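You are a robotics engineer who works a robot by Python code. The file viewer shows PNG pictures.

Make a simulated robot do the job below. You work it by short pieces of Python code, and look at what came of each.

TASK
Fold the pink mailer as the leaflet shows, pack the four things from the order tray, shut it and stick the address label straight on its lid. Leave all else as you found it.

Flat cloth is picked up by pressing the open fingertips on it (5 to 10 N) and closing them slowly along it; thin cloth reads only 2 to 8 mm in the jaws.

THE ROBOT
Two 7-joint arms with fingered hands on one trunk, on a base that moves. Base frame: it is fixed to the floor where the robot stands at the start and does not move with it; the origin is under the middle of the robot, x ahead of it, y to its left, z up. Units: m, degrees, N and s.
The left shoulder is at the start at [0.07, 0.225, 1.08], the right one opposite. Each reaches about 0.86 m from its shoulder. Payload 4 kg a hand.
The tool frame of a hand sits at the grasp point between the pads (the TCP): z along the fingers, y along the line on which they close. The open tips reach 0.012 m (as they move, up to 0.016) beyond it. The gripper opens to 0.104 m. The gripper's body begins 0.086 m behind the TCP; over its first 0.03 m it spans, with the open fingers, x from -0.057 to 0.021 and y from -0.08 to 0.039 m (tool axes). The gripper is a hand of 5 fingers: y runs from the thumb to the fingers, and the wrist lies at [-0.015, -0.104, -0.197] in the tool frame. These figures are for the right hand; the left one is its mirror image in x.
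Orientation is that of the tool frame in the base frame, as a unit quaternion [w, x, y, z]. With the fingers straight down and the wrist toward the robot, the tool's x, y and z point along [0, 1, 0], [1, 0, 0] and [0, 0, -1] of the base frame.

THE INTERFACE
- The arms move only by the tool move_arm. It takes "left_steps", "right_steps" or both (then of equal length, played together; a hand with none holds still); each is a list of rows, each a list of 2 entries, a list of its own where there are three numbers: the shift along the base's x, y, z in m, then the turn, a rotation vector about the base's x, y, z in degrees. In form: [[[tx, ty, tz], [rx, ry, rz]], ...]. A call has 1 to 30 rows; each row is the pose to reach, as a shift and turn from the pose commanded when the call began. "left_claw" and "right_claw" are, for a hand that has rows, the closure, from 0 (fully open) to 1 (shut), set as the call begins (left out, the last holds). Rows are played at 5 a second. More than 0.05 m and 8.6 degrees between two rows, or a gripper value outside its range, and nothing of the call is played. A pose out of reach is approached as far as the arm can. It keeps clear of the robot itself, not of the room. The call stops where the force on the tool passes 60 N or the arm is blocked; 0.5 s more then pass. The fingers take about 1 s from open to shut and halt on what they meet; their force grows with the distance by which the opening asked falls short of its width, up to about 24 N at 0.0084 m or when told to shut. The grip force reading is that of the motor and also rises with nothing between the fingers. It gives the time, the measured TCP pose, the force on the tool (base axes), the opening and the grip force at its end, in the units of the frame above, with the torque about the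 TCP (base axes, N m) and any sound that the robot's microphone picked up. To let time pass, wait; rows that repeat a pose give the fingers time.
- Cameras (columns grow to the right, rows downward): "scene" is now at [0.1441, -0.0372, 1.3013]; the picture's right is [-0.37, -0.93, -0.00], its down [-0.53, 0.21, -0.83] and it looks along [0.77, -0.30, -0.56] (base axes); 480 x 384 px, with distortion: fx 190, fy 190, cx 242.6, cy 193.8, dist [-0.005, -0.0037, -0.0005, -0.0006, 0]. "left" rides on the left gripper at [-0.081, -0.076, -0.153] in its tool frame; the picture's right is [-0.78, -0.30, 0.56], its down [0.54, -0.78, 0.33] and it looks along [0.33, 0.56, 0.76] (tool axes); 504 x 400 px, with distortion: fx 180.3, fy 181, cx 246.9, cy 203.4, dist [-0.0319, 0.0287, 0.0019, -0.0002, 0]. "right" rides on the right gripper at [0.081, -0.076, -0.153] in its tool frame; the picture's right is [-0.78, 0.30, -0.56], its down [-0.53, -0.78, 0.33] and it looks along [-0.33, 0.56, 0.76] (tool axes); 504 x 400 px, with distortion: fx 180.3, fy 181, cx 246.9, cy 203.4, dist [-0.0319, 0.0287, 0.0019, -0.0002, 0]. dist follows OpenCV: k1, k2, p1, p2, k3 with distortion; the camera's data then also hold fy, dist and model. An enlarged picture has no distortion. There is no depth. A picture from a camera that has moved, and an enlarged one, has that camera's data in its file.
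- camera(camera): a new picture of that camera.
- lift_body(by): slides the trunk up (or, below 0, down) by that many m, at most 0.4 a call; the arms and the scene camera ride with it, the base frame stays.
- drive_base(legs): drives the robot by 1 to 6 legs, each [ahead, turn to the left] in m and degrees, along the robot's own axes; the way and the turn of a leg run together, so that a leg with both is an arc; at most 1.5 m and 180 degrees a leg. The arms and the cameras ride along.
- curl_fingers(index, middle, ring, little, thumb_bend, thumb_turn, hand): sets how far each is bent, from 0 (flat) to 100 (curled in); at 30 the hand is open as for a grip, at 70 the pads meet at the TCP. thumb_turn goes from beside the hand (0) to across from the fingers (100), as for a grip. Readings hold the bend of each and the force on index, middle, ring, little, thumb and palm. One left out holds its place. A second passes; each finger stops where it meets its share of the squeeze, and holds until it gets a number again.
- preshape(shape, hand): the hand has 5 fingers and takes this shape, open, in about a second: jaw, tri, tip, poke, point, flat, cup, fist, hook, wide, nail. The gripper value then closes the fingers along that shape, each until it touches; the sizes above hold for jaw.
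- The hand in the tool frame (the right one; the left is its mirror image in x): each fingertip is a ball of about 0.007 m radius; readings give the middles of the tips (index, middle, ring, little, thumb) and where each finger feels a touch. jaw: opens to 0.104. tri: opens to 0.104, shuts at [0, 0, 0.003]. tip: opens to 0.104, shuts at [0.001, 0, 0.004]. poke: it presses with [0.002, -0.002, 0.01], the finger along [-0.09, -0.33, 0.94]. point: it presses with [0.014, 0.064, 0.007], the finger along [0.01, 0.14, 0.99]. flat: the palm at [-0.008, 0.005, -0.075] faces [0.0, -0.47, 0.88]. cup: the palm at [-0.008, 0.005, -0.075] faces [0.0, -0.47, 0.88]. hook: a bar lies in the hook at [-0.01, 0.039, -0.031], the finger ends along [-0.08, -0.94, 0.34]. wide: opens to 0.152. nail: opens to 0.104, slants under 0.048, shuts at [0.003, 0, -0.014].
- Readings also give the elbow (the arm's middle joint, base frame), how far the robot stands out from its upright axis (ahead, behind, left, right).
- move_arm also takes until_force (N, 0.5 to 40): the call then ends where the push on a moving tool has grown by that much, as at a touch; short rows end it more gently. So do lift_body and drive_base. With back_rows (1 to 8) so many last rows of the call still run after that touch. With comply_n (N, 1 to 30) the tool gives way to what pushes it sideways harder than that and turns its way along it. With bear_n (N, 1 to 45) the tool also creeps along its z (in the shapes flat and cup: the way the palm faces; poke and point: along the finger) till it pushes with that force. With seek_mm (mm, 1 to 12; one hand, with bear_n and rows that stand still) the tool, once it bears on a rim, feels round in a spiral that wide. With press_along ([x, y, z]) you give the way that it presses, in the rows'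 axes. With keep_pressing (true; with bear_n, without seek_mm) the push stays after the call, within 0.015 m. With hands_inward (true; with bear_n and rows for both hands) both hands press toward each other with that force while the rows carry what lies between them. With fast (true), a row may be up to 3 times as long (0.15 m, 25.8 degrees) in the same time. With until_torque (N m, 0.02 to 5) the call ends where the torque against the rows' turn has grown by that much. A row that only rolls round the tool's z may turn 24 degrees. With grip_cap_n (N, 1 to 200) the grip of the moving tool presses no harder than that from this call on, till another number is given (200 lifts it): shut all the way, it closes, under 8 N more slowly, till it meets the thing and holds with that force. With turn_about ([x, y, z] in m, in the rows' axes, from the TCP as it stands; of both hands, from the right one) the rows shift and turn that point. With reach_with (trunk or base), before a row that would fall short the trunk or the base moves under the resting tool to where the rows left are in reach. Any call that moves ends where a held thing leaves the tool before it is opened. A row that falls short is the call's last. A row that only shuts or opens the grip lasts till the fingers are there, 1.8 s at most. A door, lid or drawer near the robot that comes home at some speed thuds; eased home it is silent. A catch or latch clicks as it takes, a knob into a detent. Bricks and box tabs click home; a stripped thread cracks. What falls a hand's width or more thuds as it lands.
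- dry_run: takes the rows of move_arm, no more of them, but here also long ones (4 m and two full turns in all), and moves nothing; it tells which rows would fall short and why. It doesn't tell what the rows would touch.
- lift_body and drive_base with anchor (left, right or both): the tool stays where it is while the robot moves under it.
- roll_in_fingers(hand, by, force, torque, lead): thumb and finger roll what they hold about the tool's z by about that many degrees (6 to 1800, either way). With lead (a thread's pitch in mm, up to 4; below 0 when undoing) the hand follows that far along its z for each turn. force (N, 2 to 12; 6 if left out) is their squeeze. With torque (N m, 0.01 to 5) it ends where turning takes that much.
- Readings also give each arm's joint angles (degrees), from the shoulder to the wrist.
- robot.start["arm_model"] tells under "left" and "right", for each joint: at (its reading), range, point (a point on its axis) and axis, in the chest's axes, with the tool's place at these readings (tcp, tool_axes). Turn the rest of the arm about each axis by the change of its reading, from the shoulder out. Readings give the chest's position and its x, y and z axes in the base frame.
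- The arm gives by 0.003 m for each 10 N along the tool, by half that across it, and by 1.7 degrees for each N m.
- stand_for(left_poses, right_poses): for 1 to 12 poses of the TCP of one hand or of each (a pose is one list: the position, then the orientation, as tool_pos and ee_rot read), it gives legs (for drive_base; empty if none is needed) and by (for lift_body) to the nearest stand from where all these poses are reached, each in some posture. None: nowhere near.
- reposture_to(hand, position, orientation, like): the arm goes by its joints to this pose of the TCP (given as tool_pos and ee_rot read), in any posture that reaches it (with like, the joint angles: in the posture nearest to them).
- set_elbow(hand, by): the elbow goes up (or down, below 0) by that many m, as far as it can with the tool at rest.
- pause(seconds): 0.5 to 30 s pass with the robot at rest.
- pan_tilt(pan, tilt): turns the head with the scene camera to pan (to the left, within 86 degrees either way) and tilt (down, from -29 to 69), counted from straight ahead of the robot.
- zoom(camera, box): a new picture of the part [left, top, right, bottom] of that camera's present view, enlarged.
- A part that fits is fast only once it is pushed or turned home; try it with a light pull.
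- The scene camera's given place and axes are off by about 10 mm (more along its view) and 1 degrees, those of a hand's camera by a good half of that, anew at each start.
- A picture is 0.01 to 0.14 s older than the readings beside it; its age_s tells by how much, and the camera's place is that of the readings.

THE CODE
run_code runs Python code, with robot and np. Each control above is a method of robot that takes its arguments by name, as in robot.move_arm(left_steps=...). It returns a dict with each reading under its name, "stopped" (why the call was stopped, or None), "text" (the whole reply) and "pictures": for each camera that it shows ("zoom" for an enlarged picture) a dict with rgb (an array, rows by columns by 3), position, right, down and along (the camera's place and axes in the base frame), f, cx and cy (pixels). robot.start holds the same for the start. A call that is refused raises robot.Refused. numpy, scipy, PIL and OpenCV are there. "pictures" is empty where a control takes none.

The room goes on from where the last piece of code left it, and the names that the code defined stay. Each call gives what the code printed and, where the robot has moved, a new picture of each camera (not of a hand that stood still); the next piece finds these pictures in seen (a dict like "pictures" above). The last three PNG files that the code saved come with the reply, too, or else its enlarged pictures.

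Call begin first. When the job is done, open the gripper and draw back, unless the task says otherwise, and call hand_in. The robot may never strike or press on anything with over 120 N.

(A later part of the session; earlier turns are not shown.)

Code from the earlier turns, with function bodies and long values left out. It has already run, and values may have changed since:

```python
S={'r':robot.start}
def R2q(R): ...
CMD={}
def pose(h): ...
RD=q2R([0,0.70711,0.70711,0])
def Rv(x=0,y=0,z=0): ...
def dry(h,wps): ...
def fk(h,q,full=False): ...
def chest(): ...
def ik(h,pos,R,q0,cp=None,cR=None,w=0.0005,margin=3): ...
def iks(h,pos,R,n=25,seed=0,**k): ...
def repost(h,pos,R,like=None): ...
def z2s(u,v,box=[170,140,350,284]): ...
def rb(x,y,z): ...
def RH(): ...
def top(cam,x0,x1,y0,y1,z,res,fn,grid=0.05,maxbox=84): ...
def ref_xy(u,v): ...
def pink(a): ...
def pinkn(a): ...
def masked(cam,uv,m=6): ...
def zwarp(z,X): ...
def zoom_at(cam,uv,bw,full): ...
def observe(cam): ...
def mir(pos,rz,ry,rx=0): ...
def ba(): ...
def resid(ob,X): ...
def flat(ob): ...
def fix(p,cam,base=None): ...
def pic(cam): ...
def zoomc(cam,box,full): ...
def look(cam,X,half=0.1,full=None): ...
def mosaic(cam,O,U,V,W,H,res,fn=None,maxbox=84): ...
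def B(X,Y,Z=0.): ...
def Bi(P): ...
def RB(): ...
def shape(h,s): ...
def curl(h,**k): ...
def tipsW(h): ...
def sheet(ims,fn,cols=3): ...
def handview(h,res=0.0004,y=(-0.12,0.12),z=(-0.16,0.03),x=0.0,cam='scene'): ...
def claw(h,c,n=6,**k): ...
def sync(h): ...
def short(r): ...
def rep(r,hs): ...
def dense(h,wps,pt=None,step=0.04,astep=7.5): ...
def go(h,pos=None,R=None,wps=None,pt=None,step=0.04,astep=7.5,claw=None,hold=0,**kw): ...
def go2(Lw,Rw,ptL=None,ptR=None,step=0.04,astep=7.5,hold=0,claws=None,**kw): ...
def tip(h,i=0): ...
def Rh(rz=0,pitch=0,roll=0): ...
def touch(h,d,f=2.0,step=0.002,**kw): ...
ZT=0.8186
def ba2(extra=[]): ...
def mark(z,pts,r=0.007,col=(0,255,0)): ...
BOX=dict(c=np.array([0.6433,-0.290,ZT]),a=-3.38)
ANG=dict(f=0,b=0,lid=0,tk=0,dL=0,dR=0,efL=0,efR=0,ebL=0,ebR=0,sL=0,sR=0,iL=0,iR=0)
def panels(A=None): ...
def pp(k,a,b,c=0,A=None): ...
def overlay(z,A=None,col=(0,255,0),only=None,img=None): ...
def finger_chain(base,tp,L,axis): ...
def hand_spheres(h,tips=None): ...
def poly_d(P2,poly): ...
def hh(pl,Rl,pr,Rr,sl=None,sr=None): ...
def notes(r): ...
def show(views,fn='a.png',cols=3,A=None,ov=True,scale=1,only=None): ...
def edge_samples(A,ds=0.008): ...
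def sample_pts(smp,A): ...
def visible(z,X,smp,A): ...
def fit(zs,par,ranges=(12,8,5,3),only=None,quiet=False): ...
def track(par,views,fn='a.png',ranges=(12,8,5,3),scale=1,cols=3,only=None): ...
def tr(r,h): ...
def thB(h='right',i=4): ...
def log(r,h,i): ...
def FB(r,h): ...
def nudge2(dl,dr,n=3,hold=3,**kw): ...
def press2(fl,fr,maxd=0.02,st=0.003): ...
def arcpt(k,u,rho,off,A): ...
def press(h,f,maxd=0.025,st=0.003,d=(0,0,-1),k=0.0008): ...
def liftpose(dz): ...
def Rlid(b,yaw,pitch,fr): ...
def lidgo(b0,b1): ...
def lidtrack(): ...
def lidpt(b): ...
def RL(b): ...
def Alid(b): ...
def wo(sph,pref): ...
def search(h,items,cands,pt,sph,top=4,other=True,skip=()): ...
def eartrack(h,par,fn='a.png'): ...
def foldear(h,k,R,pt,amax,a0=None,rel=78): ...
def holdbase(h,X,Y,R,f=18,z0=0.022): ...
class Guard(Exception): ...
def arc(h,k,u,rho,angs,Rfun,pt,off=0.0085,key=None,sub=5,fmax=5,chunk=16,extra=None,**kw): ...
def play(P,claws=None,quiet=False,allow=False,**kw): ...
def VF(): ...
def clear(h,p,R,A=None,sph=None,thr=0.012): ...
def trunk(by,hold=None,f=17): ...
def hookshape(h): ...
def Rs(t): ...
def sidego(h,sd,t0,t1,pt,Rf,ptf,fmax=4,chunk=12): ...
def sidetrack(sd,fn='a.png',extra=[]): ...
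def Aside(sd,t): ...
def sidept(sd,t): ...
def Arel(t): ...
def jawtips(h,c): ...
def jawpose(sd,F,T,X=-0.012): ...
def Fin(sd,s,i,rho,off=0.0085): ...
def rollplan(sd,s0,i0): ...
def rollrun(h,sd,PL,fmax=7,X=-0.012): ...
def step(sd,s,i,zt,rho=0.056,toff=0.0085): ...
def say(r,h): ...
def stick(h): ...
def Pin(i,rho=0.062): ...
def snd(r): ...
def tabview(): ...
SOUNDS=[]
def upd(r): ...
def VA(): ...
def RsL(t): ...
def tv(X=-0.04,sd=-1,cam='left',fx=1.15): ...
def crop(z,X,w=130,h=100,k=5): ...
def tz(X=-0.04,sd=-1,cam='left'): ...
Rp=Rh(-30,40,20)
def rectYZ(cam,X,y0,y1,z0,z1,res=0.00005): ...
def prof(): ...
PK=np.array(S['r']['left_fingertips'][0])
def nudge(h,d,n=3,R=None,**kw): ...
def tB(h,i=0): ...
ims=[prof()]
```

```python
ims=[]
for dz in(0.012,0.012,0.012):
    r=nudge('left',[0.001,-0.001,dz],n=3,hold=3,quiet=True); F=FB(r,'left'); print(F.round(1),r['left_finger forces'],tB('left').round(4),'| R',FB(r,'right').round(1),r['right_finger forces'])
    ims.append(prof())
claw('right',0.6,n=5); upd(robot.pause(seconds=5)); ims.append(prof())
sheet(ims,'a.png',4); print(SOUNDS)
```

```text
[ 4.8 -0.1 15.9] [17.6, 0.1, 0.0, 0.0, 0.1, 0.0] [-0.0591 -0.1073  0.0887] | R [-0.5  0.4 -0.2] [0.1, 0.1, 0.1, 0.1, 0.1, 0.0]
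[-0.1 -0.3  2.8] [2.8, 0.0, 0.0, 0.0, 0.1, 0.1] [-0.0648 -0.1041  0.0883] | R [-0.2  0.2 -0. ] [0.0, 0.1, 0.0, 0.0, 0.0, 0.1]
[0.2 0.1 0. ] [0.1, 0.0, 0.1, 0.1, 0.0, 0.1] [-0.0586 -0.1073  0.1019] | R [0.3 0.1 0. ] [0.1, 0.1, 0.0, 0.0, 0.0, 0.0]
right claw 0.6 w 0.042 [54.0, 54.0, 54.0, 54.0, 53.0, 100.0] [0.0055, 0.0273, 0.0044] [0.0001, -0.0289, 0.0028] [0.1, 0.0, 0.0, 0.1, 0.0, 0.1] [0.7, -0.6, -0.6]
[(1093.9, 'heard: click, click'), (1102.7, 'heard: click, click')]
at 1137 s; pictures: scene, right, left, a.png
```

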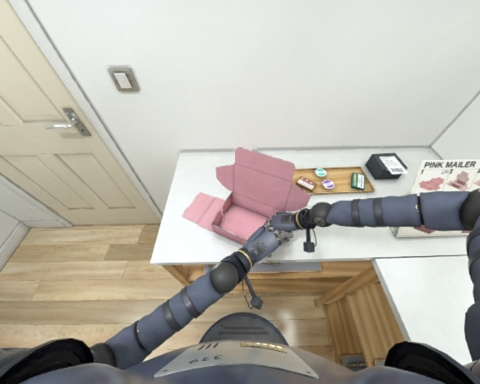

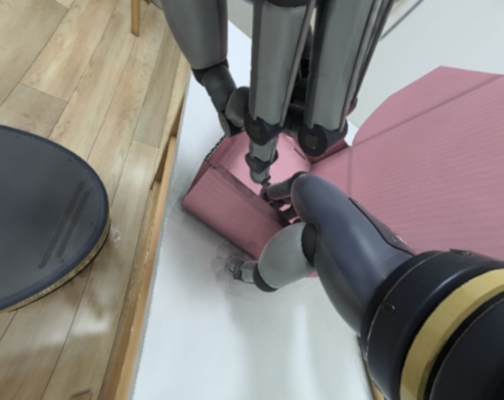

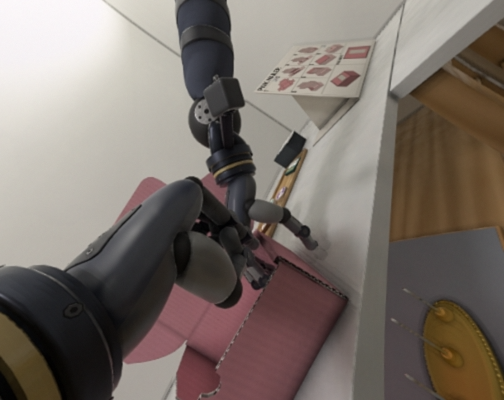

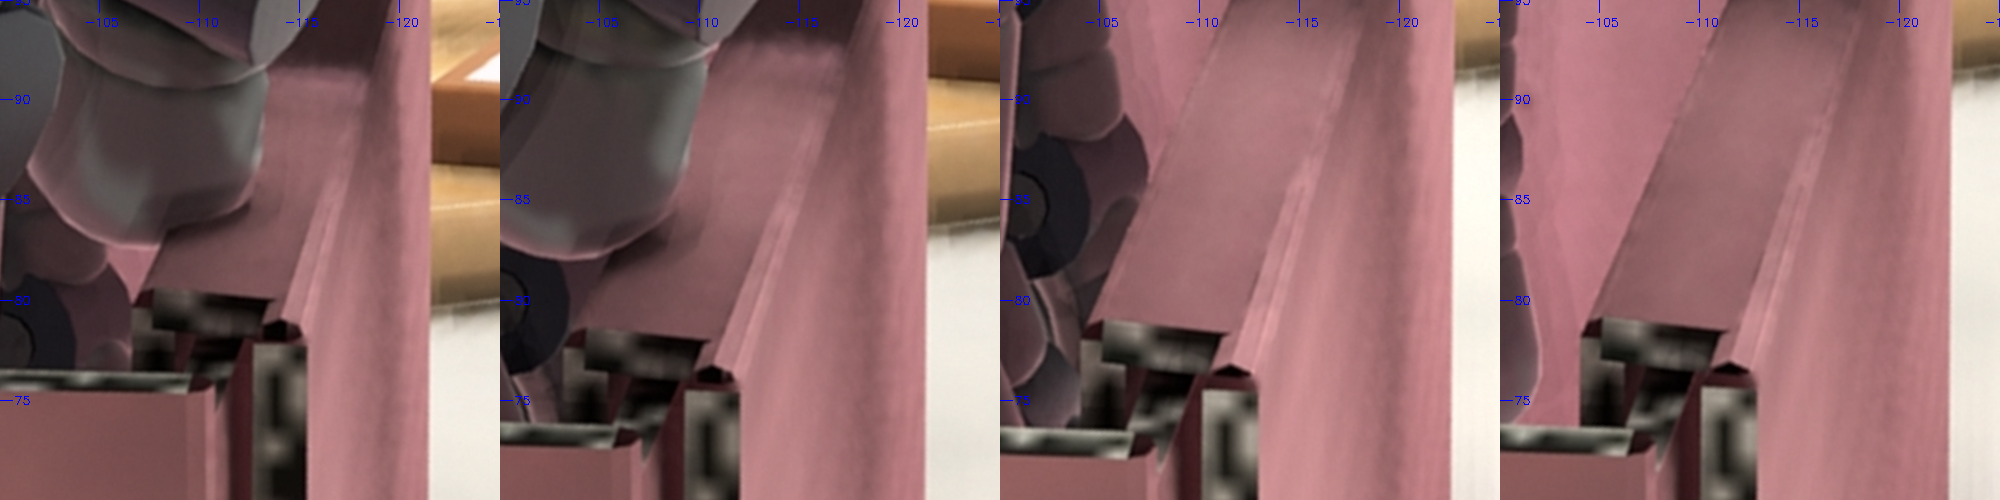

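```python
def strippress(h,X,Y,fmax,z0=0.092,prof=prof,n=16,dX=-0.0003):
    for k in range(2):
        e=np.array([X,Y,z0])-tB(h); assert np.linalg.norm(e)<0.02; nudge(h,e,quiet=True,hold=3)
    sg=np.sign(Y); out=[]
    for k in range(n):
        dy=float(np.clip((Y+sg*0.0007-tB(h)[1])*0.6,-0.0012,0.0012))
        r=nudge(h,[dX,dy,-0.003],n=2,hold=3,quiet=True); F=FB(r,h); out.append('%.0f(%.1f,%.1f)'%(F[2],tB(h)[1]*1000,tB(h)[2]*1000))
        if F[2]>fmax or tB(h)[2]<0.080: break
    print(' '.join(out),F.round(1)); return r
ims=[prof()]
strippress('left',-0.060,-0.1050,31)
ims.append(prof()); r=upd(robot.pause(seconds=8)); print(FB(r,'left')); ims.append(prof())
for dz in(0.012,0.012,0.016):
    r=nudge('left',[0.0025,-0.001,dz],n=3,hold=3,quiet=True); print(FB(r,'left').round(1))
ims.append(prof())
sheet(ims,'a.png',4); print(SOUNDS)
```

```text
-0(-105.2,88.9) 2(-106.6,88.6) 6(-105.8,89.3) 10(-105.3,86.5) 13(-106.8,87.4) 18(-106.3,87.4) 21(-106.5,86.0) 24(-107.4,87.0) 28(-105.5,85.2) 33(-106.1,85.5) [ 0.1  1.7 32.8]
[ 2.3234  1.7128 34.39  ]
[ 5.6 -1.1 21. ]
[ 0.1 -0.2  0.4]
[ 0.3 -0.1  0.2]
[(1093.9, 'heard: click, click'), (1102.7, 'heard: click, click')]
at 1165 s; pictures: scene, a.png
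```

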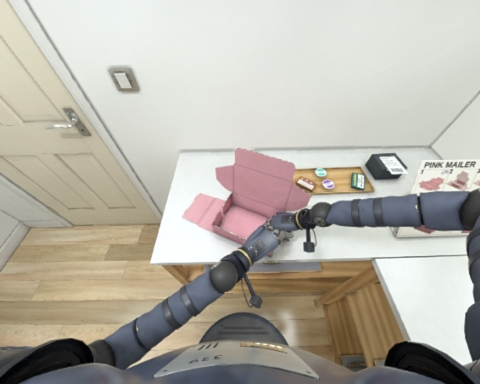

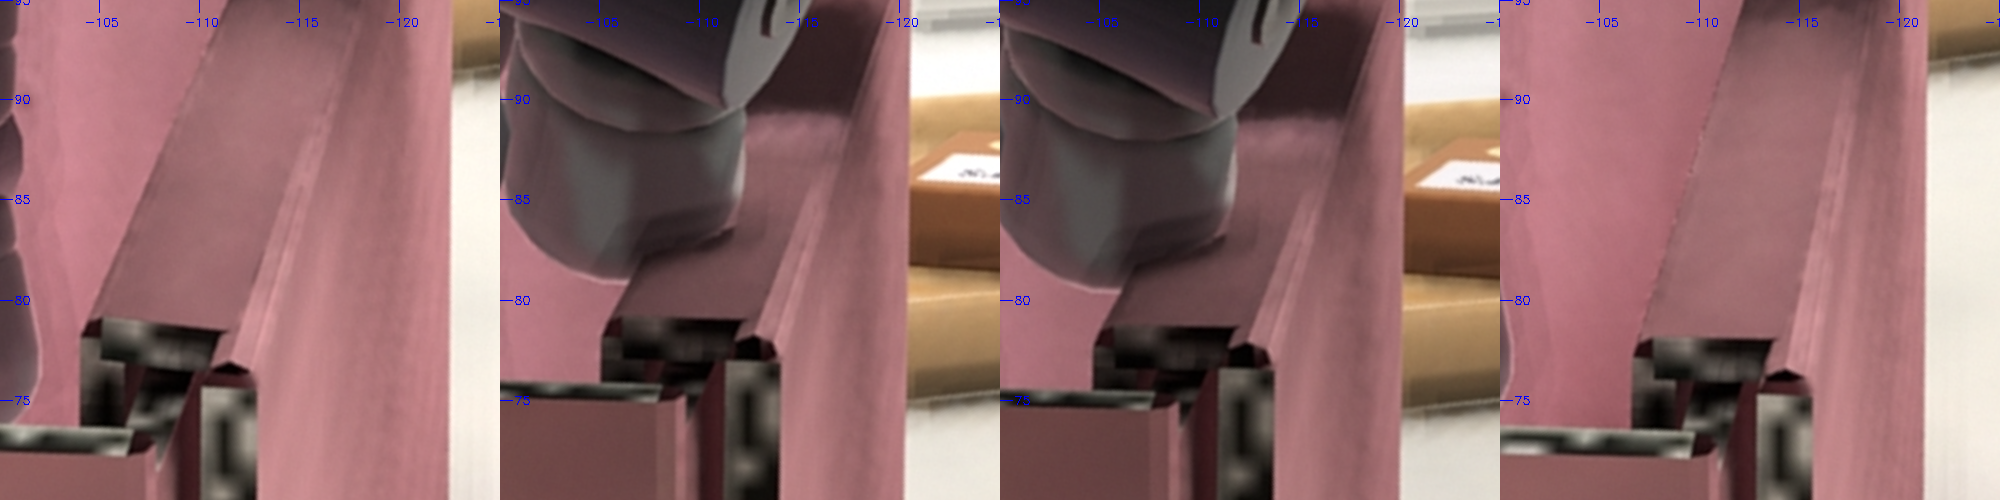

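```python
go('left',wps=[(B(-0.085,-0.09,0.135),Rp),(B(-0.08,0.02,0.16),Rh(-50,30,10)),(B(-0.07,0.10,0.15),Rh(-65,15))],pt=PK,hold=2)
zs=track(['x','y','a','f','b'],[('scene',B(0.0,0,0.07),0.28),('right',B(-0.05,-0.08,0.05),0.15),('left',B(0,-0.05,0.04),0.2)],fn='b.png')
print(BOX); ANG.update(iR=180,sR=90)
sheet([tz(-0.04),tz(0.04)],'a.png',2)
def boxpose(c,a,pB,RBx): return np.array([*c,ZT])+Rv(z=a).apply(pB),Rv(z=a)*RBx
pB=Bi(CMD['right'][0]); RBx=RB().inv()*CMD['right'][1]; print(pB)
dry('right',[boxpose((0.566,-0.24),-5,pB,RBx),boxpose((0.565,-0.178),12,pB,RBx)])
```

```text
t1167 | l tcpB [-0.0691  0.1051  0.1357] idxB [-0.0718  0.1027  0.1338] F [-0.1  0.3 -0.1] ff [0.0, 0.0, 0.0, 0.0, 0.1, 0.0] w 0.0000 
fit n=559 med=0.57px {'x': 567.0, 'y': -312.5, 'a': -27.3, 'f': 87.8, 'b': 86.4}
{'c': array([ 0.567 , -0.3125,  0.8186]), 'a': -27.32054687828534}
[-0.0057 -0.1131  0.0245]
every row is in reach
right fingertips at the last pose, as now bent (base frame): [[0.571, -0.266, 0.838], [0.587, -0.261, 0.838], [0.603, -0.256, 0.842], [0.617, -0.25, 0.854], [0.592, -0.318, 0.84]]
at 1167 s; pictures: scene, left, b.png, a.png
```

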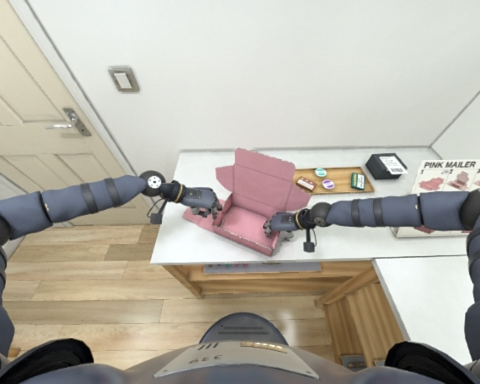

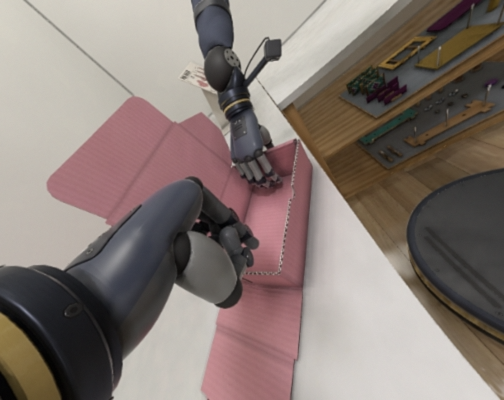

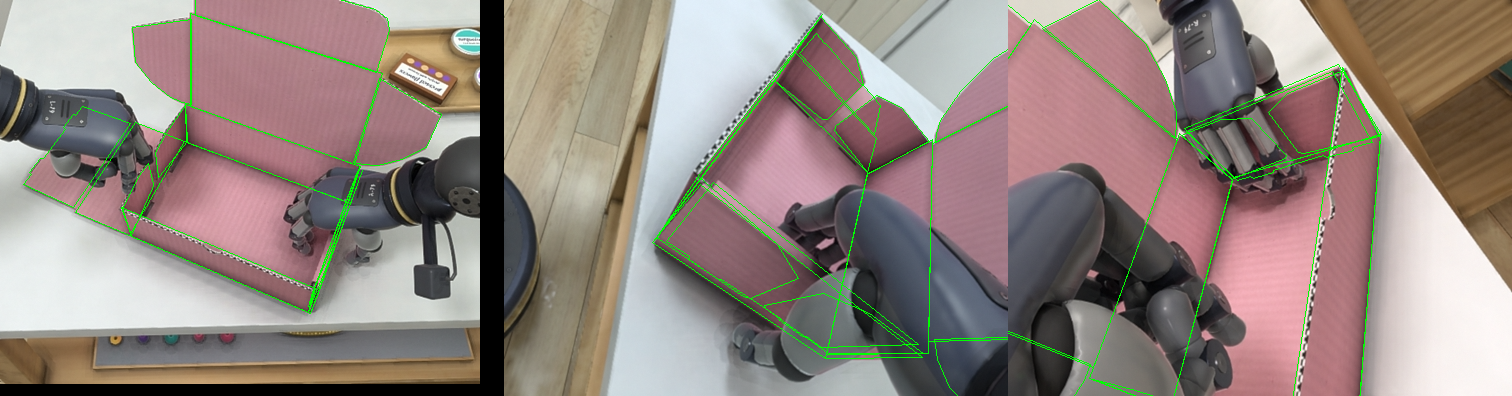

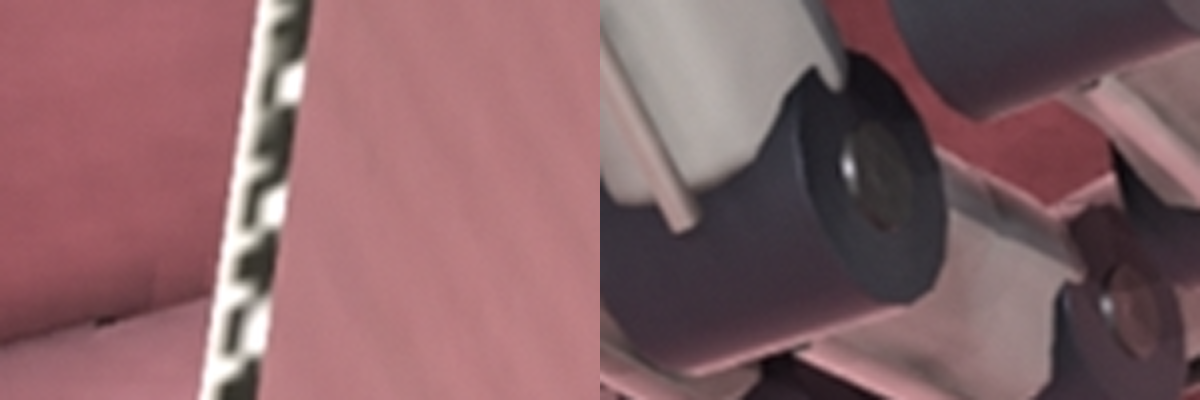

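```python
go('left',np.array([0.47,0.17,1.03]),Rv(z=-70)*Rv(y=-20)*RD,quiet=True)
go('right',B(-0.008,-0.1155,0.035),Rh(90,0),step=0.005,hold=2)
claw('right',1.0,n=8,grip_cap_n=7)
zs=track(['x','y','a'],[('scene',B(0.0,0,0.07),0.28),('right',B(-0.05,-0.08,0.05),0.15)],fn=None)
pB=Bi(CMD['right'][0]); RBx=RB().inv()*CMD['right'][1]
c0=BOX['c'][:2].copy(); a0=BOX['a']; c1=np.array([0.565,-0.178]); a1=12
go('right',wps=[boxpose(c0+(c1-c0)*t,a0+(a1-a0)*t,pB,RBx) for t in np.linspace(0,1,15)[1:]],hold=3)
BOX['c']=np.array([*c1,ZT]); BOX['a']=a1
zs=track(['x','y','a','f','b','lid','dL','sL'],[('scene',B(0.0,0.05,0.07),0.32),('right',B(-0.05,-0.05,0.05),0.2),('left',B(0,0.1,0.04),0.2)],fn='a.png')
print(BOX)
```

```text
t1171 | r tcpB [-0.0071 -0.1157  0.0342] idxB [-0.0127 -0.0884  0.0298] F [-0.1  0.1 -0.3] ff [0.1, 0.0, 0.0, 0.0, 0.0, 0.1] w 0.0420 
right claw 1.0 w 0.0008 [67.0, 71.0, 69.0, 71.0, 65.0, 100.0] [0.0062, 0.0037, 0.0045] [-0.0003, -0.0144, 0.0036] [7.1, 1.7, 0.1, 1.1, 9.6, 0.0] [1.2, -0.1, 1.5]
   >> right_touch: [[0.0057, -0.0002, 0.0034], [-0.0108, -0.0009, 0.0041], -, [-0.0432, -0.0009, -0.012], [-0.0001, -0.0093, 0.0032]]
fit n=467 med=0.97px {'x': 565.3, 'y': -319.2, 'a': -27.3}
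t1178 | r tcpB [-0.0029  0.0353  0.0352] idxB [-0.0103  0.0347  0.0304] F [0.2 0.1 0.2] ff [7.5, 1.2, 0.1, 0.2, 9.3, 0.0] w 0.0004 
   >> right_touch: [[0.0066, 0.0002, 0.0058], [-0.0107, -0.0007, 0.0043], -, -, [-0.0014, -0.0101, 0.0031]]
fit n=722 med=0.56px {'x': 571.8, 'y': -177.2, 'a': 8.3, 'f': 87.7, 'b': 87.4, 'lid': -2.2, 'dL': 12.2, 'sL': 0.8}
{'c': array([ 0.5718, -0.1772,  0.8186]), 'a': 8.263387505010904}
at 1178 s; pictures: scene, right, left, a.png
```

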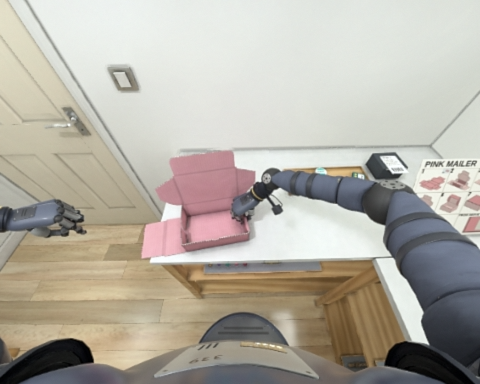

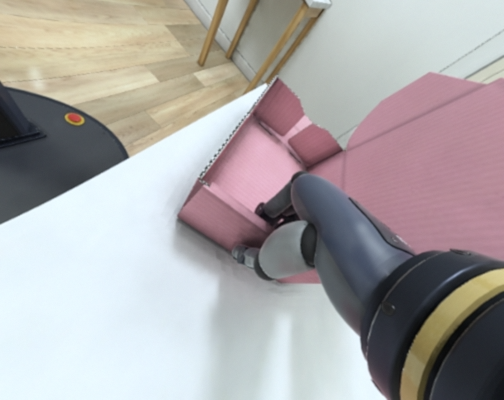

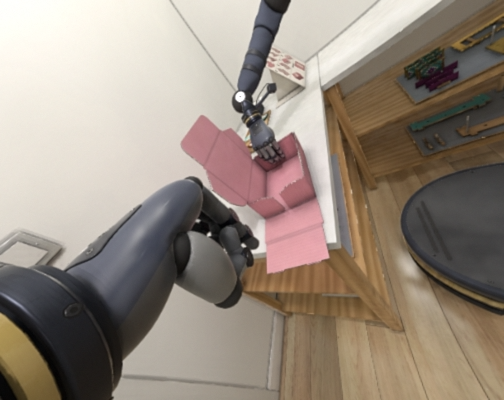

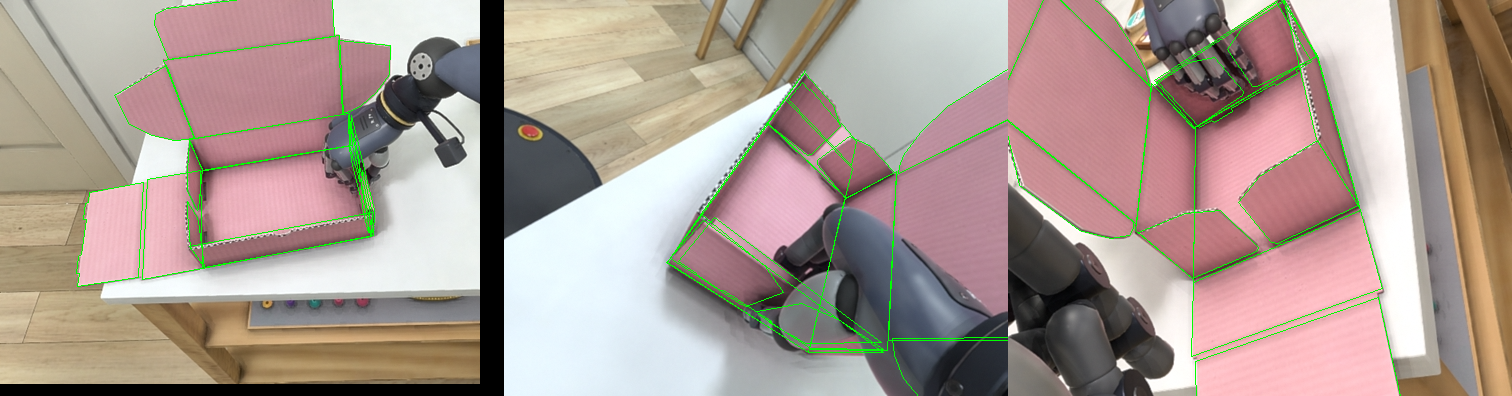

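```python
claw('right',0.6,n=5,grip_cap_n=200)
sp=hand_spheres('right',jawtips('right',0.6))
for c in[(90,0),(75,0),(60,0),(75,5)]:
    print(c,clear('right',B(-0.008,-0.045,0.0135),Rh(*c),sph=sp,thr=0.02))
nudge('right',[0,0,0.08],quiet=True)
holdbase('right',-0.008,-0.045,Rh(75,0),f=16)
print(S['r']['right_joint angles'])
stick('left')
```

```text
right claw 0.6 w 0.0419 [54.0, 55.0, 54.0, 54.0, 54.0, 100.0] [0.0057, 0.028, 0.0032] [0.0004, -0.0287, 0.0023] [0.0, 0.0, 0.0, 0.0, 0.1, 0.0] [-0.5, 0.6, 0.0]
(90, 0) {'table': (2, 'mid2'), 'base': (0, 'mid2+'), 'efR': (12, 'th0+'), 'ebR': (18, 'th0+'), 'sR': (14, 'th0+'), 'iR': (8, 'th0-')}
(75, 0) {'table': (2, 'mid2'), 'base': (0, 'mid2+'), 'efR': (14, 'th0+'), 'sR': (16, 'th0+'), 'iR': (10, 'th0-')}
(60, 0) {'table': (2, 'mid2'), 'base': (0, 'mid2+'), 'efR': (19, 'th0+'), 'iR': (16, 'th0-')}
(75, 5) {'table': (0, 'th2'), 'base': (-1, 'th2+'), 'efR': (10, 'th0+'), 'sR': (12, 'th0+'), 'iR': (6, 'th0-')}
t1188 | r tcpB [-0.0073 -0.0443  0.0155] idxB [-0.0051 -0.0157  0.0116] F [-1.6 -1.5 17.2] ff [6.3, 0.0, 0.1, 0.0, 10.7, 0.0] w 0.0421 
   >> right_touch: [[0.0103, 0.0292, 0.0117], -, -, -, [0.0037, -0.0318, 0.0104]]
[68.8, 12.3, -108.9, 69.9, 104.1, -29.5, -42.7]
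left point [27.0, 97.0, 98.0, 97.0, 98.0, 59.0] [[-0.0143, 0.0647, -0.0011], [0.0102, -0.0076, -0.0522], [0.0257, -0.0097, -0.0595], [0.0376, -0.0097, -0.0621], [-0.0182, 0.033, -0.0275]] 0.0
left [0.0, 100.0, 100.0, 100.0, 99.0, 87.0] [-0.0117, 0.0954, -0.025]
at 1192 s; pictures: scene, right, left
```

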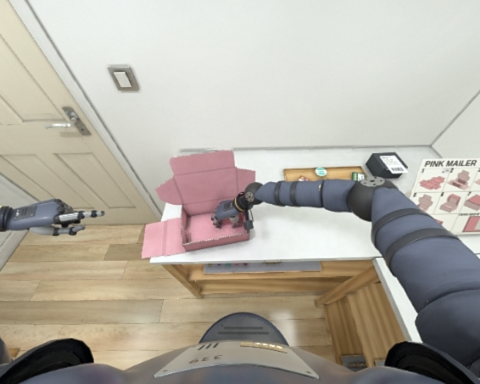

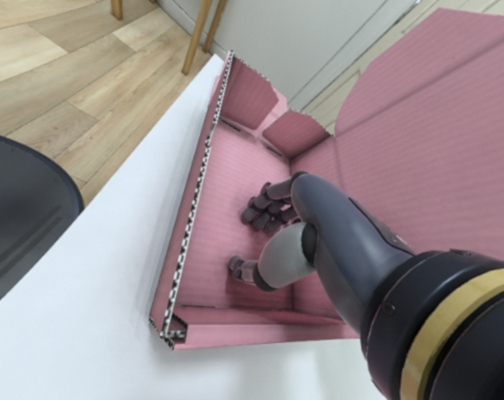

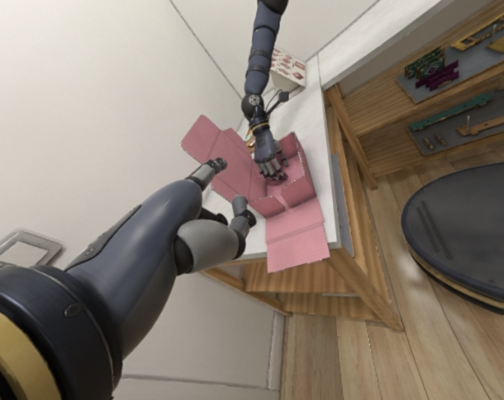

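```python
zs=track(['x','y','a','b','lid','dL'],[('scene',B(0.05,0.0,0.12),0.3),('left',pp('dL',0.07,0.02),0.2),('right',pp('dL',0.05,0.02),0.2)],fn=None)
ptL=np.array(S['r']['left_fingertips'][0])
R1=Rh(-40,20)
p0=pp('dL',0.09,0.053,0.022)
print(clear('left',p0-R1.apply(ptL),R1,thr=0.03))
go('left',wps=[(p0+RB().apply([-0.05,0.04,0.01]),R1),(p0,R1)],pt=ptL,step=0.025,hold=3)
ptL=np.array(S['r']['left_fingertips'][0]); print(ptL,S['r']['left_joint angles'])
go('left',pp('dL',0.09,0.053,0.0095),R1,pt=ptL,step=0.004,hold=3)
arc('left','dL',0.09,0.053,[4,-4,-12],lambda a:R1,ptL,off=-0.0095,fmax=3,chunk=8)
ANG['dL']=-3
zs=track(['b','lid','dL'],[('scene',B(0.05,0.0,0.12),0.3),('left',pp('dL',0.07,0.02),0.16),('right',pp('dL',0.07,0.02),0.2)])
```

```text
fit n=604 med=0.66px {'x': 572.7, 'y': -177.8, 'a': 8.3, 'b': 87.8, 'lid': -2.5, 'dL': 13.6}
{'dL': (14, 'idx2+')}
t1196 | l tcpB [-0.0002  0.2139  0.1163] idxB [0.0546 0.1526 0.172 ] F [ 0.3 -0.3 -0.2] ff [0.0, 0.0, 0.1, 0.0, 0.0, 0.0] w 0.0506 
   >> right_touch: [[0.0099, 0.0283, 0.0116], -, -, -, [0.0035, -0.0299, 0.0107]]
[-0.0117  0.0954 -0.025 ] [92.5, 81.4, -138.2, 115.1, 127.1, 13.2, -51.8]
t1198 | l tcpB [0.0134 0.2155 0.1157] idxB [0.0682 0.1542 0.1714] F [ 0.2  0.2 -0. ] ff [0.0, 0.1, 0.0, 0.1, 0.1, 0.0] w 0.0506 
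   >> right_touch: [[0.0098, 0.0283, 0.0111], -, -, -, [0.0035, -0.0291, 0.0112]]
dL 9:i0.4 4:i0.4 -4:i1.1 -12:i0.8 | other [-0.5 -0.4 15.5]
fit n=506 med=1.00px {'b': 88.0, 'lid': -11.5, 'dL': -2.1}
at 1204 s; pictures: scene, left, a.png
```

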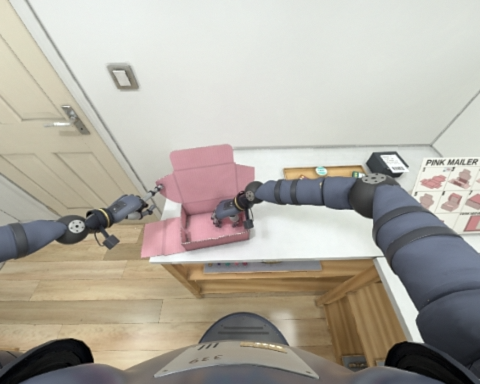

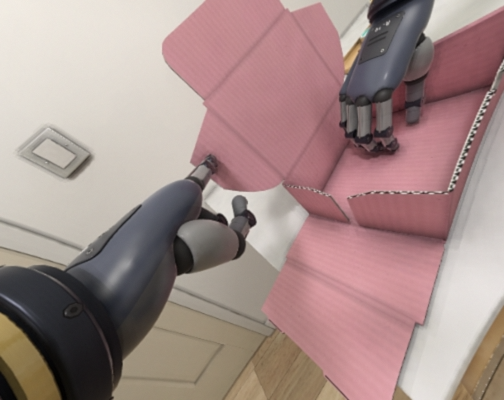

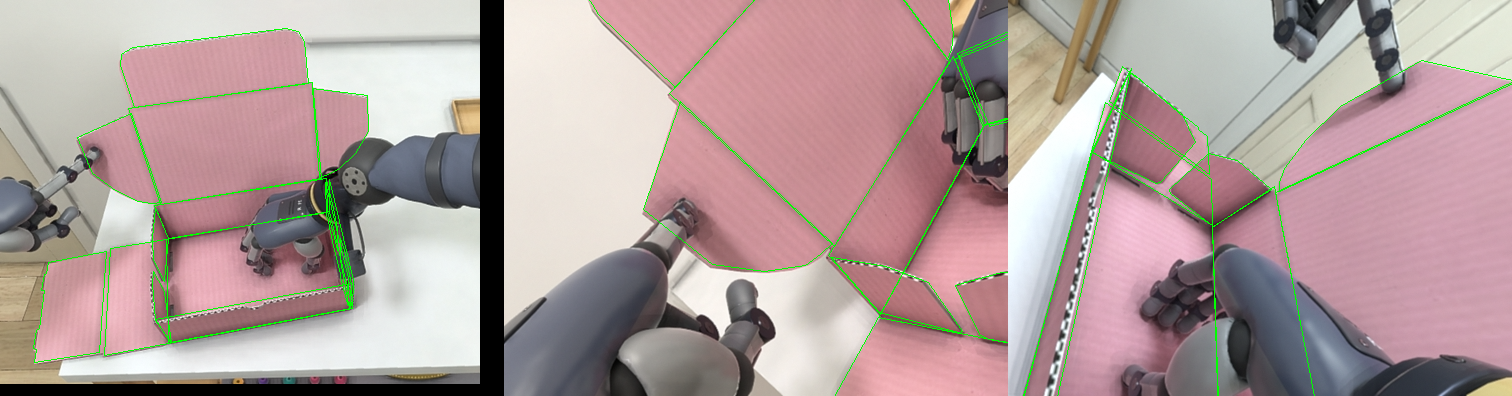

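```python
nudge('left',[0.009,-0.001,-0.002],n=4,hold=4)
nudge('left',[-0.045,0.012,0.0],n=6,hold=4)
ANG.update(lid=-4,dL=3)
zs=track(['x','y','a','b','lid','dL','efL','ebL','f'],[('scene',B(0.05,0.0,0.12),0.3),('left',pp('dL',0.0,0.02),0.2),('right',pp('dL',0.0,0.02),0.2)])
```

```text
t1206 | l tcpB [0.0437 0.2197 0.1116] idxB [0.1001 0.1556 0.1736] F [-1.   0.1  0.6] ff [1.3, 0.0, 0.0, 0.0, 0.1, 0.1] w 0.0542 
   >> left_touch: [[-0.0084, 0.1075, -0.03], -, -, -, -]
   >> right_touch: [[0.0101, 0.0278, 0.0114], -, -, -, [0.004, -0.0299, 0.0106]]
t1208 | l tcpB [-0.0009  0.2321  0.1111] idxB [0.0551 0.1701 0.1689] F [-0.1  0.1 -0.2] ff [0.0, 0.0, 0.0, 0.0, 0.0, 0.0] w 0.0523 
   >> right_touch: [[0.0104, 0.028, 0.0115], -, -, -, [0.0038, -0.0301, 0.0109]]
fit n=515 med=0.55px {'x': 571.6, 'y': -176.2, 'a': 8.2, 'b': 86.9, 'lid': -3.3, 'dL': -4.2, 'efL': 86.4, 'ebL': 87.6, 'f': 87.7}
at 1208 s; pictures: scene, left, a.png
```

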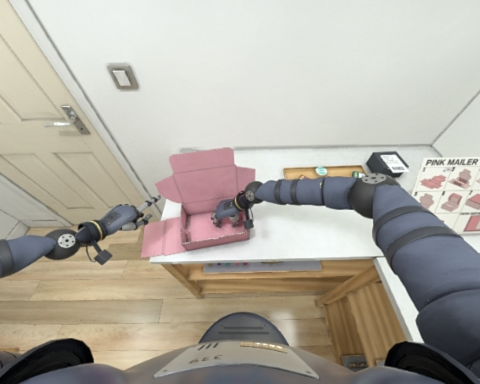

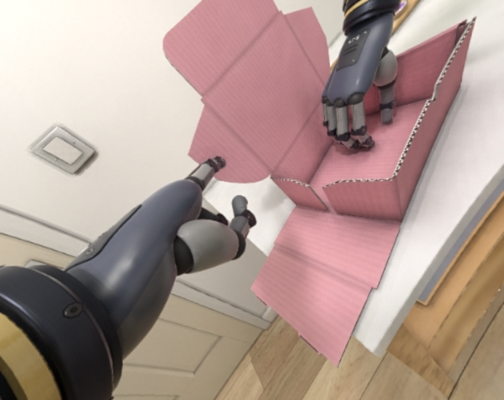

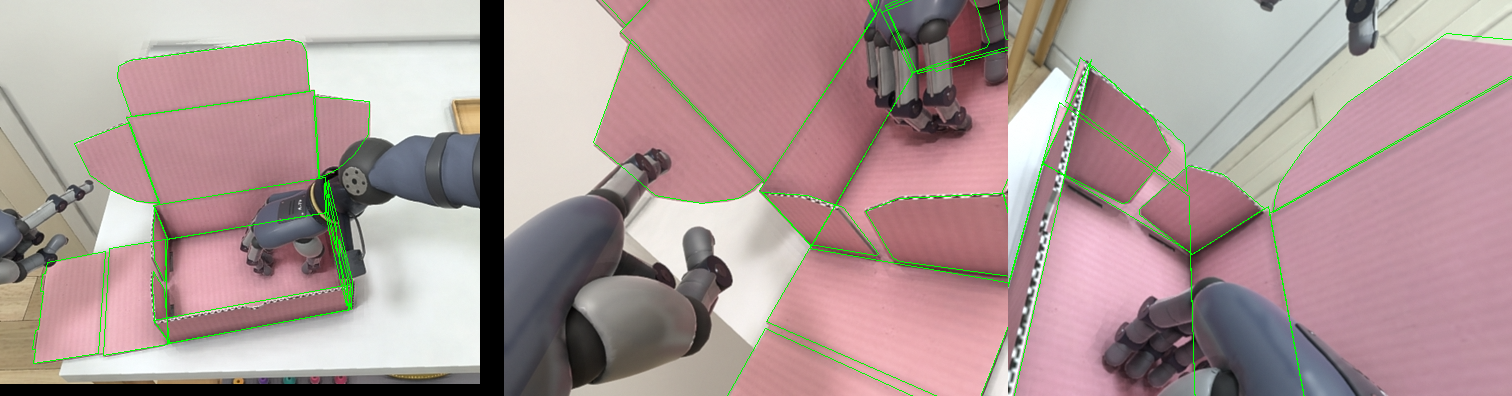

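```python
nudge('left',[-0.03,0.08,0.0],quiet=True)
hookshape('left')
TH=np.array(S['r']['left_fingertips'][4]); print(TH)
def sideptL(sd,t):
    return pp('i'+sd,np.interp(t,[50,90],[-0.025,-0.012]),np.interp(t,[0,88,140],[0.0635,0.0635,0.057]),-0.0085,Aside(sd,t))
sph=hand_spheres('left'); keep=[i for i,n in enumerate(sph[2]) if n!='th2']
sp=(sph[0][keep],sph[1][keep],[sph[2][i] for i in keep])
for t in(0,10,30,50,70,90,110,130,152):
    R=RsL(t); p=sideptL('L',t)-R.apply(TH); c=clear('left',p,R,Aside('L',t),sp,0.02); c.pop('table',None)
    Wp=p+R.apply(sph[0]); low=Wp[:,2]-sph[1]<ZT+0.003
    print(t,sideptL('L',t).round(3),c,'min y of low parts',(Wp[low,1]-sph[1][low]).min().round(3) if low.any() else None,hh(p,R,*pose('right')))
W=[(sideptL('L',0)+RB().apply([0,0.06,0.08]),RsL(0)),(sideptL('L',0)+RB().apply([0,0.05,-0.008]),RsL(0))]+[(sideptL('L',t),RsL(t)) for t in(0,15,30,50,70,90,110,130,152)]
dry('left',[(p-R.apply(TH),R) for p,R in W])
```

```text
left nail [30.0, 94.0, 96.0, 97.0, 32.0, 95.0] [[0.0005, 0.0595, 0.0024], [0.0095, -0.004, -0.0483], [0.0246, -0.0088, -0.0571], [0.0364, -0.0082, -0.0623], [-0.0023, -0.0538, 0.0024]] 0.0925
left [98.0, 93.0, 95.0, 96.0, 42.0, 100.0] [-0.0013, -0.0293, -0.0153]
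[-0.0013 -0.0293 -0.0153]
0 [0.509 0.083 0.811] {'iL': (-2, 'th1-')} min y of low parts 0.075 (200, 'mid0', 'mid0')
10 [0.509 0.082 0.839] {'iL': (3, 'th1-')} min y of low parts None (198, 'mid0', 'mid0')
30 [0.512 0.061 0.899] {'iL': (11, 'th1-')} min y of low parts None (187, 'mid0', 'mid0')
50 [0.517 0.026 0.937] {'iL': (9, 'idx1+')} min y of low parts None (164, 'mid0', 'palm')
70 [ 0.53  -0.019  0.961] {'iL': (7, 'idx1+')} min y of low parts None (130, 'mid0', 'palm')
90 [ 0.544 -0.068  0.966] {'iL': (8, 'mid1+')} min y of low parts None (93, 'mid0', 'palm')
110 [ 0.547 -0.089  0.957] {'iL': (8, 'mid1-')} min y of low parts None (73, 'mid0', 'palm')
130 [ 0.549 -0.104  0.943] {'iL': (13, 'mid1-')} min y of low parts None (52, 'mid0', 'palm')
152 [ 0.551 -0.116  0.923] {'iL': (6, 'th1-')} min y of low parts None (29, 'mid0', 'palm')
every row is in reach
left fingertips at the last pose, as now bent (base frame): [[0.548, -0.121, 0.967], [0.563, -0.124, 0.962], [0.576, -0.114, 0.969], [0.587, -0.108, 0.974], [0.551, -0.116, 0.923]]
at 1216 s; pictures: scene, left
```

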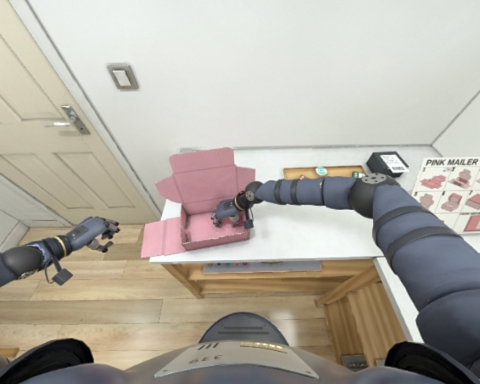

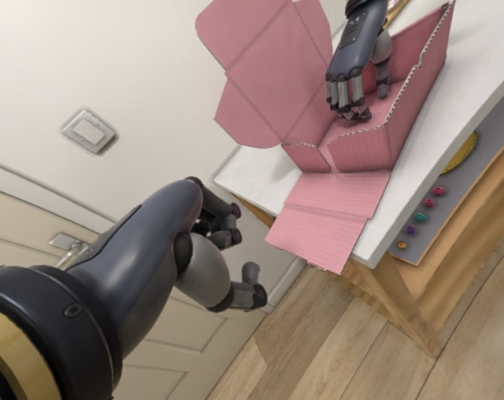

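```python
go('left',wps=W[:2],pt=TH,step=0.03,hold=3)
print(S['r']['left_joint angles'],S['r']['left_fingertips'][4],tB('left',4))
zs=track(['x','y','a','sL','iL'],[('scene',B(0.0,0.15,0.03),0.25),('left',B(-0.02,0.25,0.0),0.12),('right',B(0,0.12,0.03),0.15)])
```

```text
t1218 | l tcpB [-0.019   0.2833 -0.0149] idxB [-0.0298  0.3145  0.0339] F [-0.1 -0.3 -0.4] ff [0.0, 0.0, 0.0, 0.0, 0.1, 0.1] w 0.0335 
   >> right_touch: [[0.0098, 0.0276, 0.0109], -, -, -, [0.0041, -0.0301, 0.0108]]
[46.4, 61.1, -104.1, 54.9, 7.3, 65.5, 39.2] [-0.0013, -0.0293, -0.0153] [-0.0249  0.3159 -0.0153]
fit n=401 med=0.80px {'x': 572.0, 'y': -177.1, 'a': 8.3, 'sL': -1.1, 'iL': 4.4}
at 1218 s; pictures: scene, left, a.png
```

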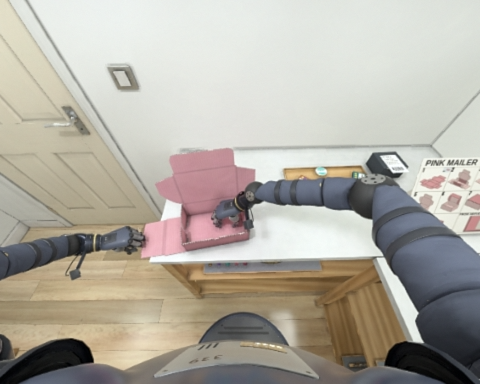

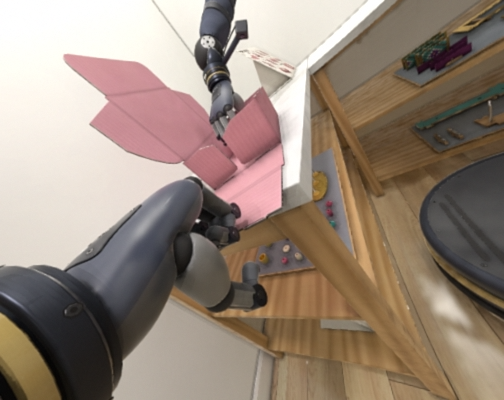

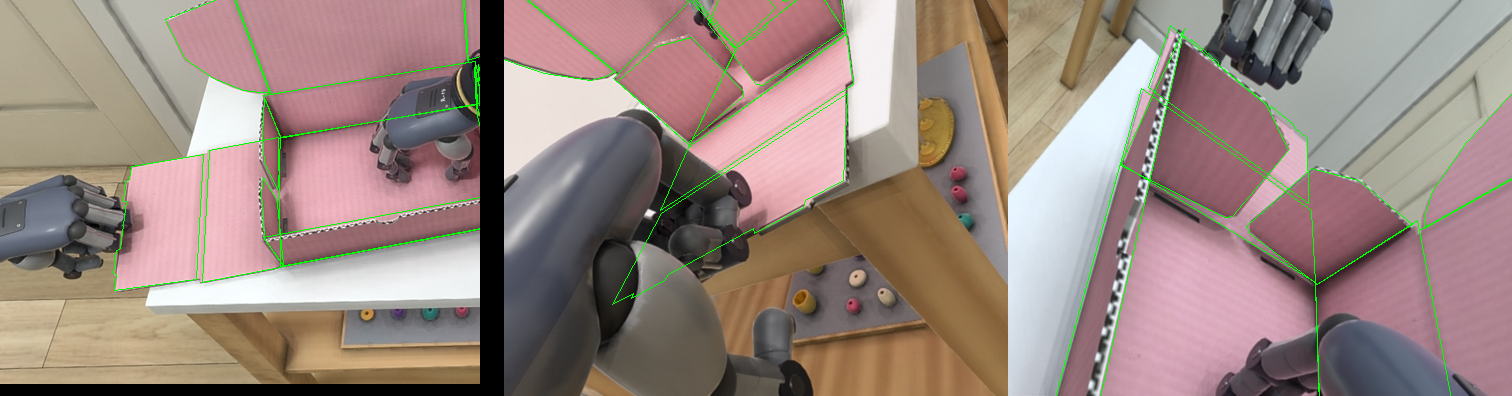

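```python
ANG.update(sL=0,iL=0)
go('left',wps=[(sideptL('L',0)+[0,0,-0.007],RsL(0))],pt=TH,step=0.008,hold=2)
go('left',sideptL('L',0),RsL(0),pt=TH,step=0.004,hold=2)
sidego('left','L',0,60,TH,RsL,sideptL)
print(S['r']['left_joint angles'])
sidetrack('L')
```

```text
t1220 | l tcpB [-0.0189  0.2319 -0.0143] idxB [-0.0296  0.2631  0.0345] F [ 0.1 -0.  -0.3] ff [0.0, 0.0, 0.0, 0.0, 0.0, 0.1] w 0.0335 
   >> right_touch: [[0.0093, 0.0269, 0.0118], -, -, -, [0.0045, -0.0311, 0.012]]
t1221 | l tcpB [-0.0191  0.2341 -0.0085] idxB [-0.0297  0.265   0.0405] F [0.1 0.1 0.1] ff [0.0, 0.1, 0.1, 0.0, 0.0, 0.0] w 0.0335 
   >> right_touch: [[0.0099, 0.0279, 0.0121], -, -, -, [0.0041, -0.0304, 0.0111]]
12:t0.6 24:t0.9 36:t0.9 48:t0.7 60:t0.8 | other [-0.2 -0.2 15.7]
[76.5, 73.6, -112.1, 100.5, -18.2, 33.0, 75.0]
fit n=428 med=0.98px {'x': 571.8, 'y': -177.0, 'a': 8.3, 'f': 87.6, 'b': 87.1, 'sL': 61.0, 'iL': 12.8}
tips in inner panel: idx [-0.0257  0.108   0.0102] thumb [-0.0215  0.063  -0.0097]
at 1229 s; pictures: scene, left, a.png
```

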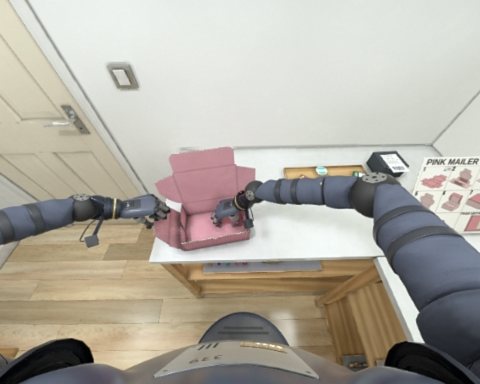

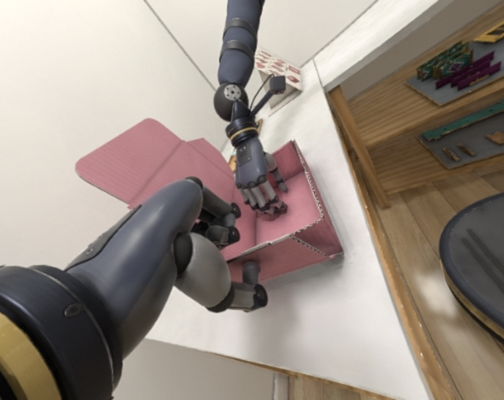

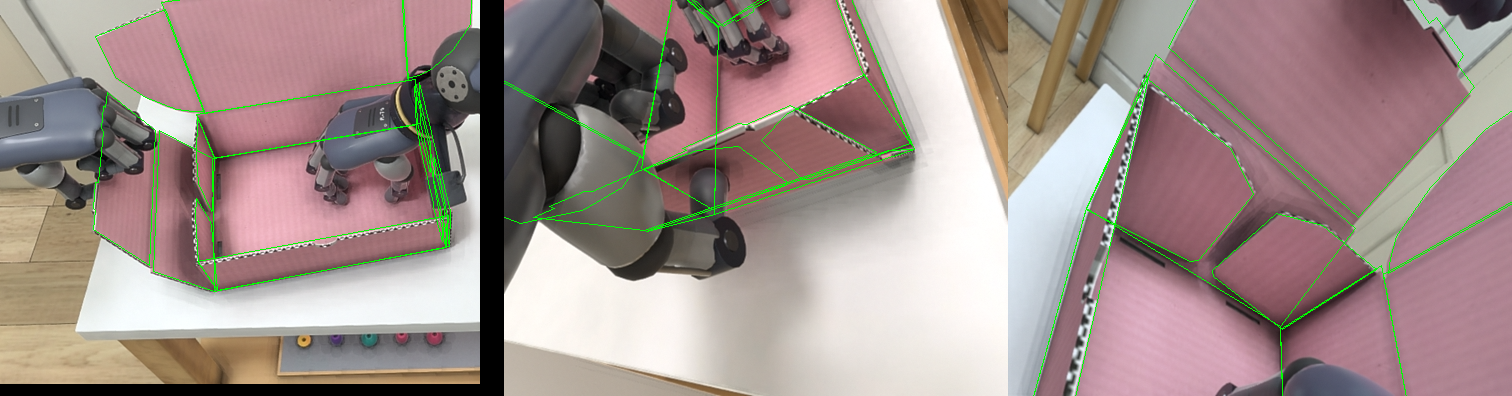

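```python
sidego('left','L',60,110,TH,RsL,sideptL,chunk=10)
print(S['r']['left_joint angles'])
sidetrack('L')
```

```text
70:t0.7 80:t0.8 90:t1.1 100:t1.3 110:t2.0 | other [-0.2 -0.4 15.8]
[80.2, 61.4, -114.9, 102.8, -19.9, 20.6, 83.9]
fit n=493 med=0.91px {'x': 571.9, 'y': -176.8, 'a': 8.0, 'f': 87.4, 'b': 87.6, 'sL': 89.4, 'iL': 41.2}
tips in inner panel: idx [-0.0175  0.1017 -0.0411] thumb [-0.0136  0.0603 -0.0144]
at 1236 s; pictures: scene, left, a.png
```

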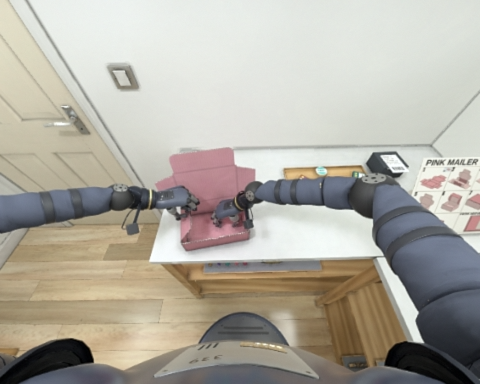

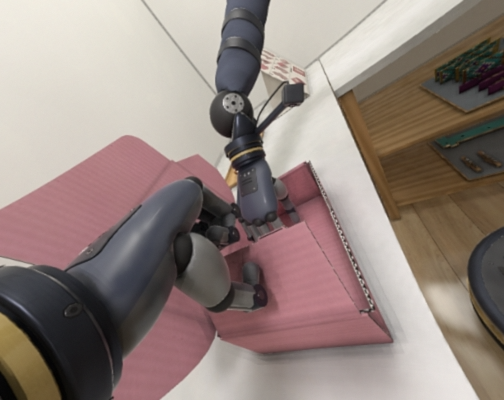

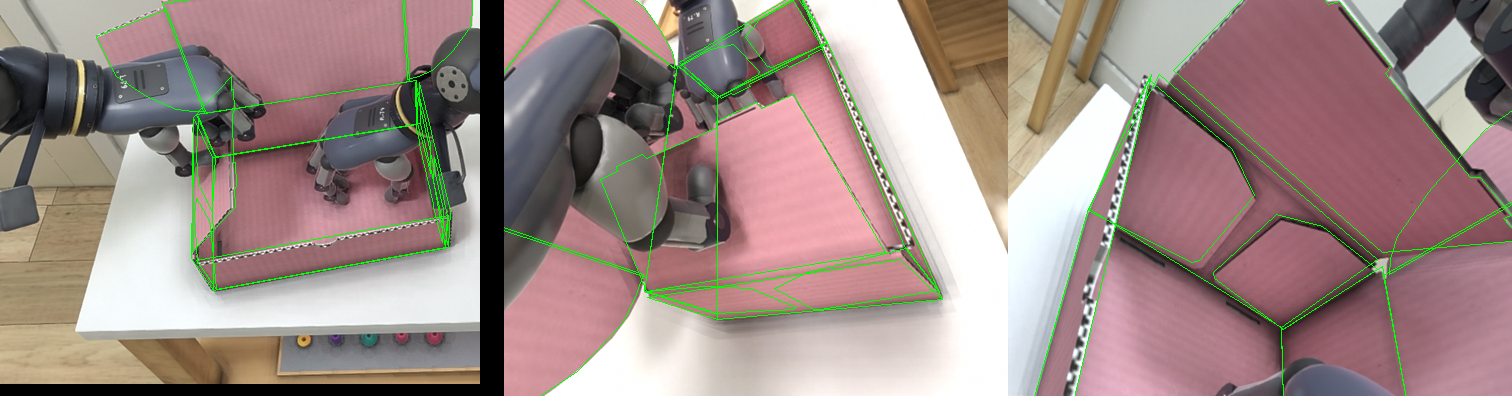

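```python
sidego('left','L',110,146,TH,RsL,sideptL,chunk=9,fmax=4.5)
print(S['r']['left_joint angles'],S['r']['left_touch'] if 'left_touch' in S['r'] else None)
sidetrack('L')
```

```text
119:t2.0 128:t1.8 137:t2.0 146:t2.2 | other [-0.2 -0.2 15.8]
[74.5, 56.4, -112.0, 99.3, -18.4, 18.3, 80.9] [None, None, None, None, [0.0009, -0.0311, -0.0071]]
fit n=498 med=0.84px {'x': 571.7, 'y': -176.7, 'a': 8.1, 'f': 87.6, 'b': 87.1, 'sL': 90.0, 'iL': 75.1}
tips in inner panel: idx [-0.0152  0.0745 -0.0589] thumb [-0.0113  0.0556 -0.0135]
at 1242 s; pictures: scene, left, a.png
```

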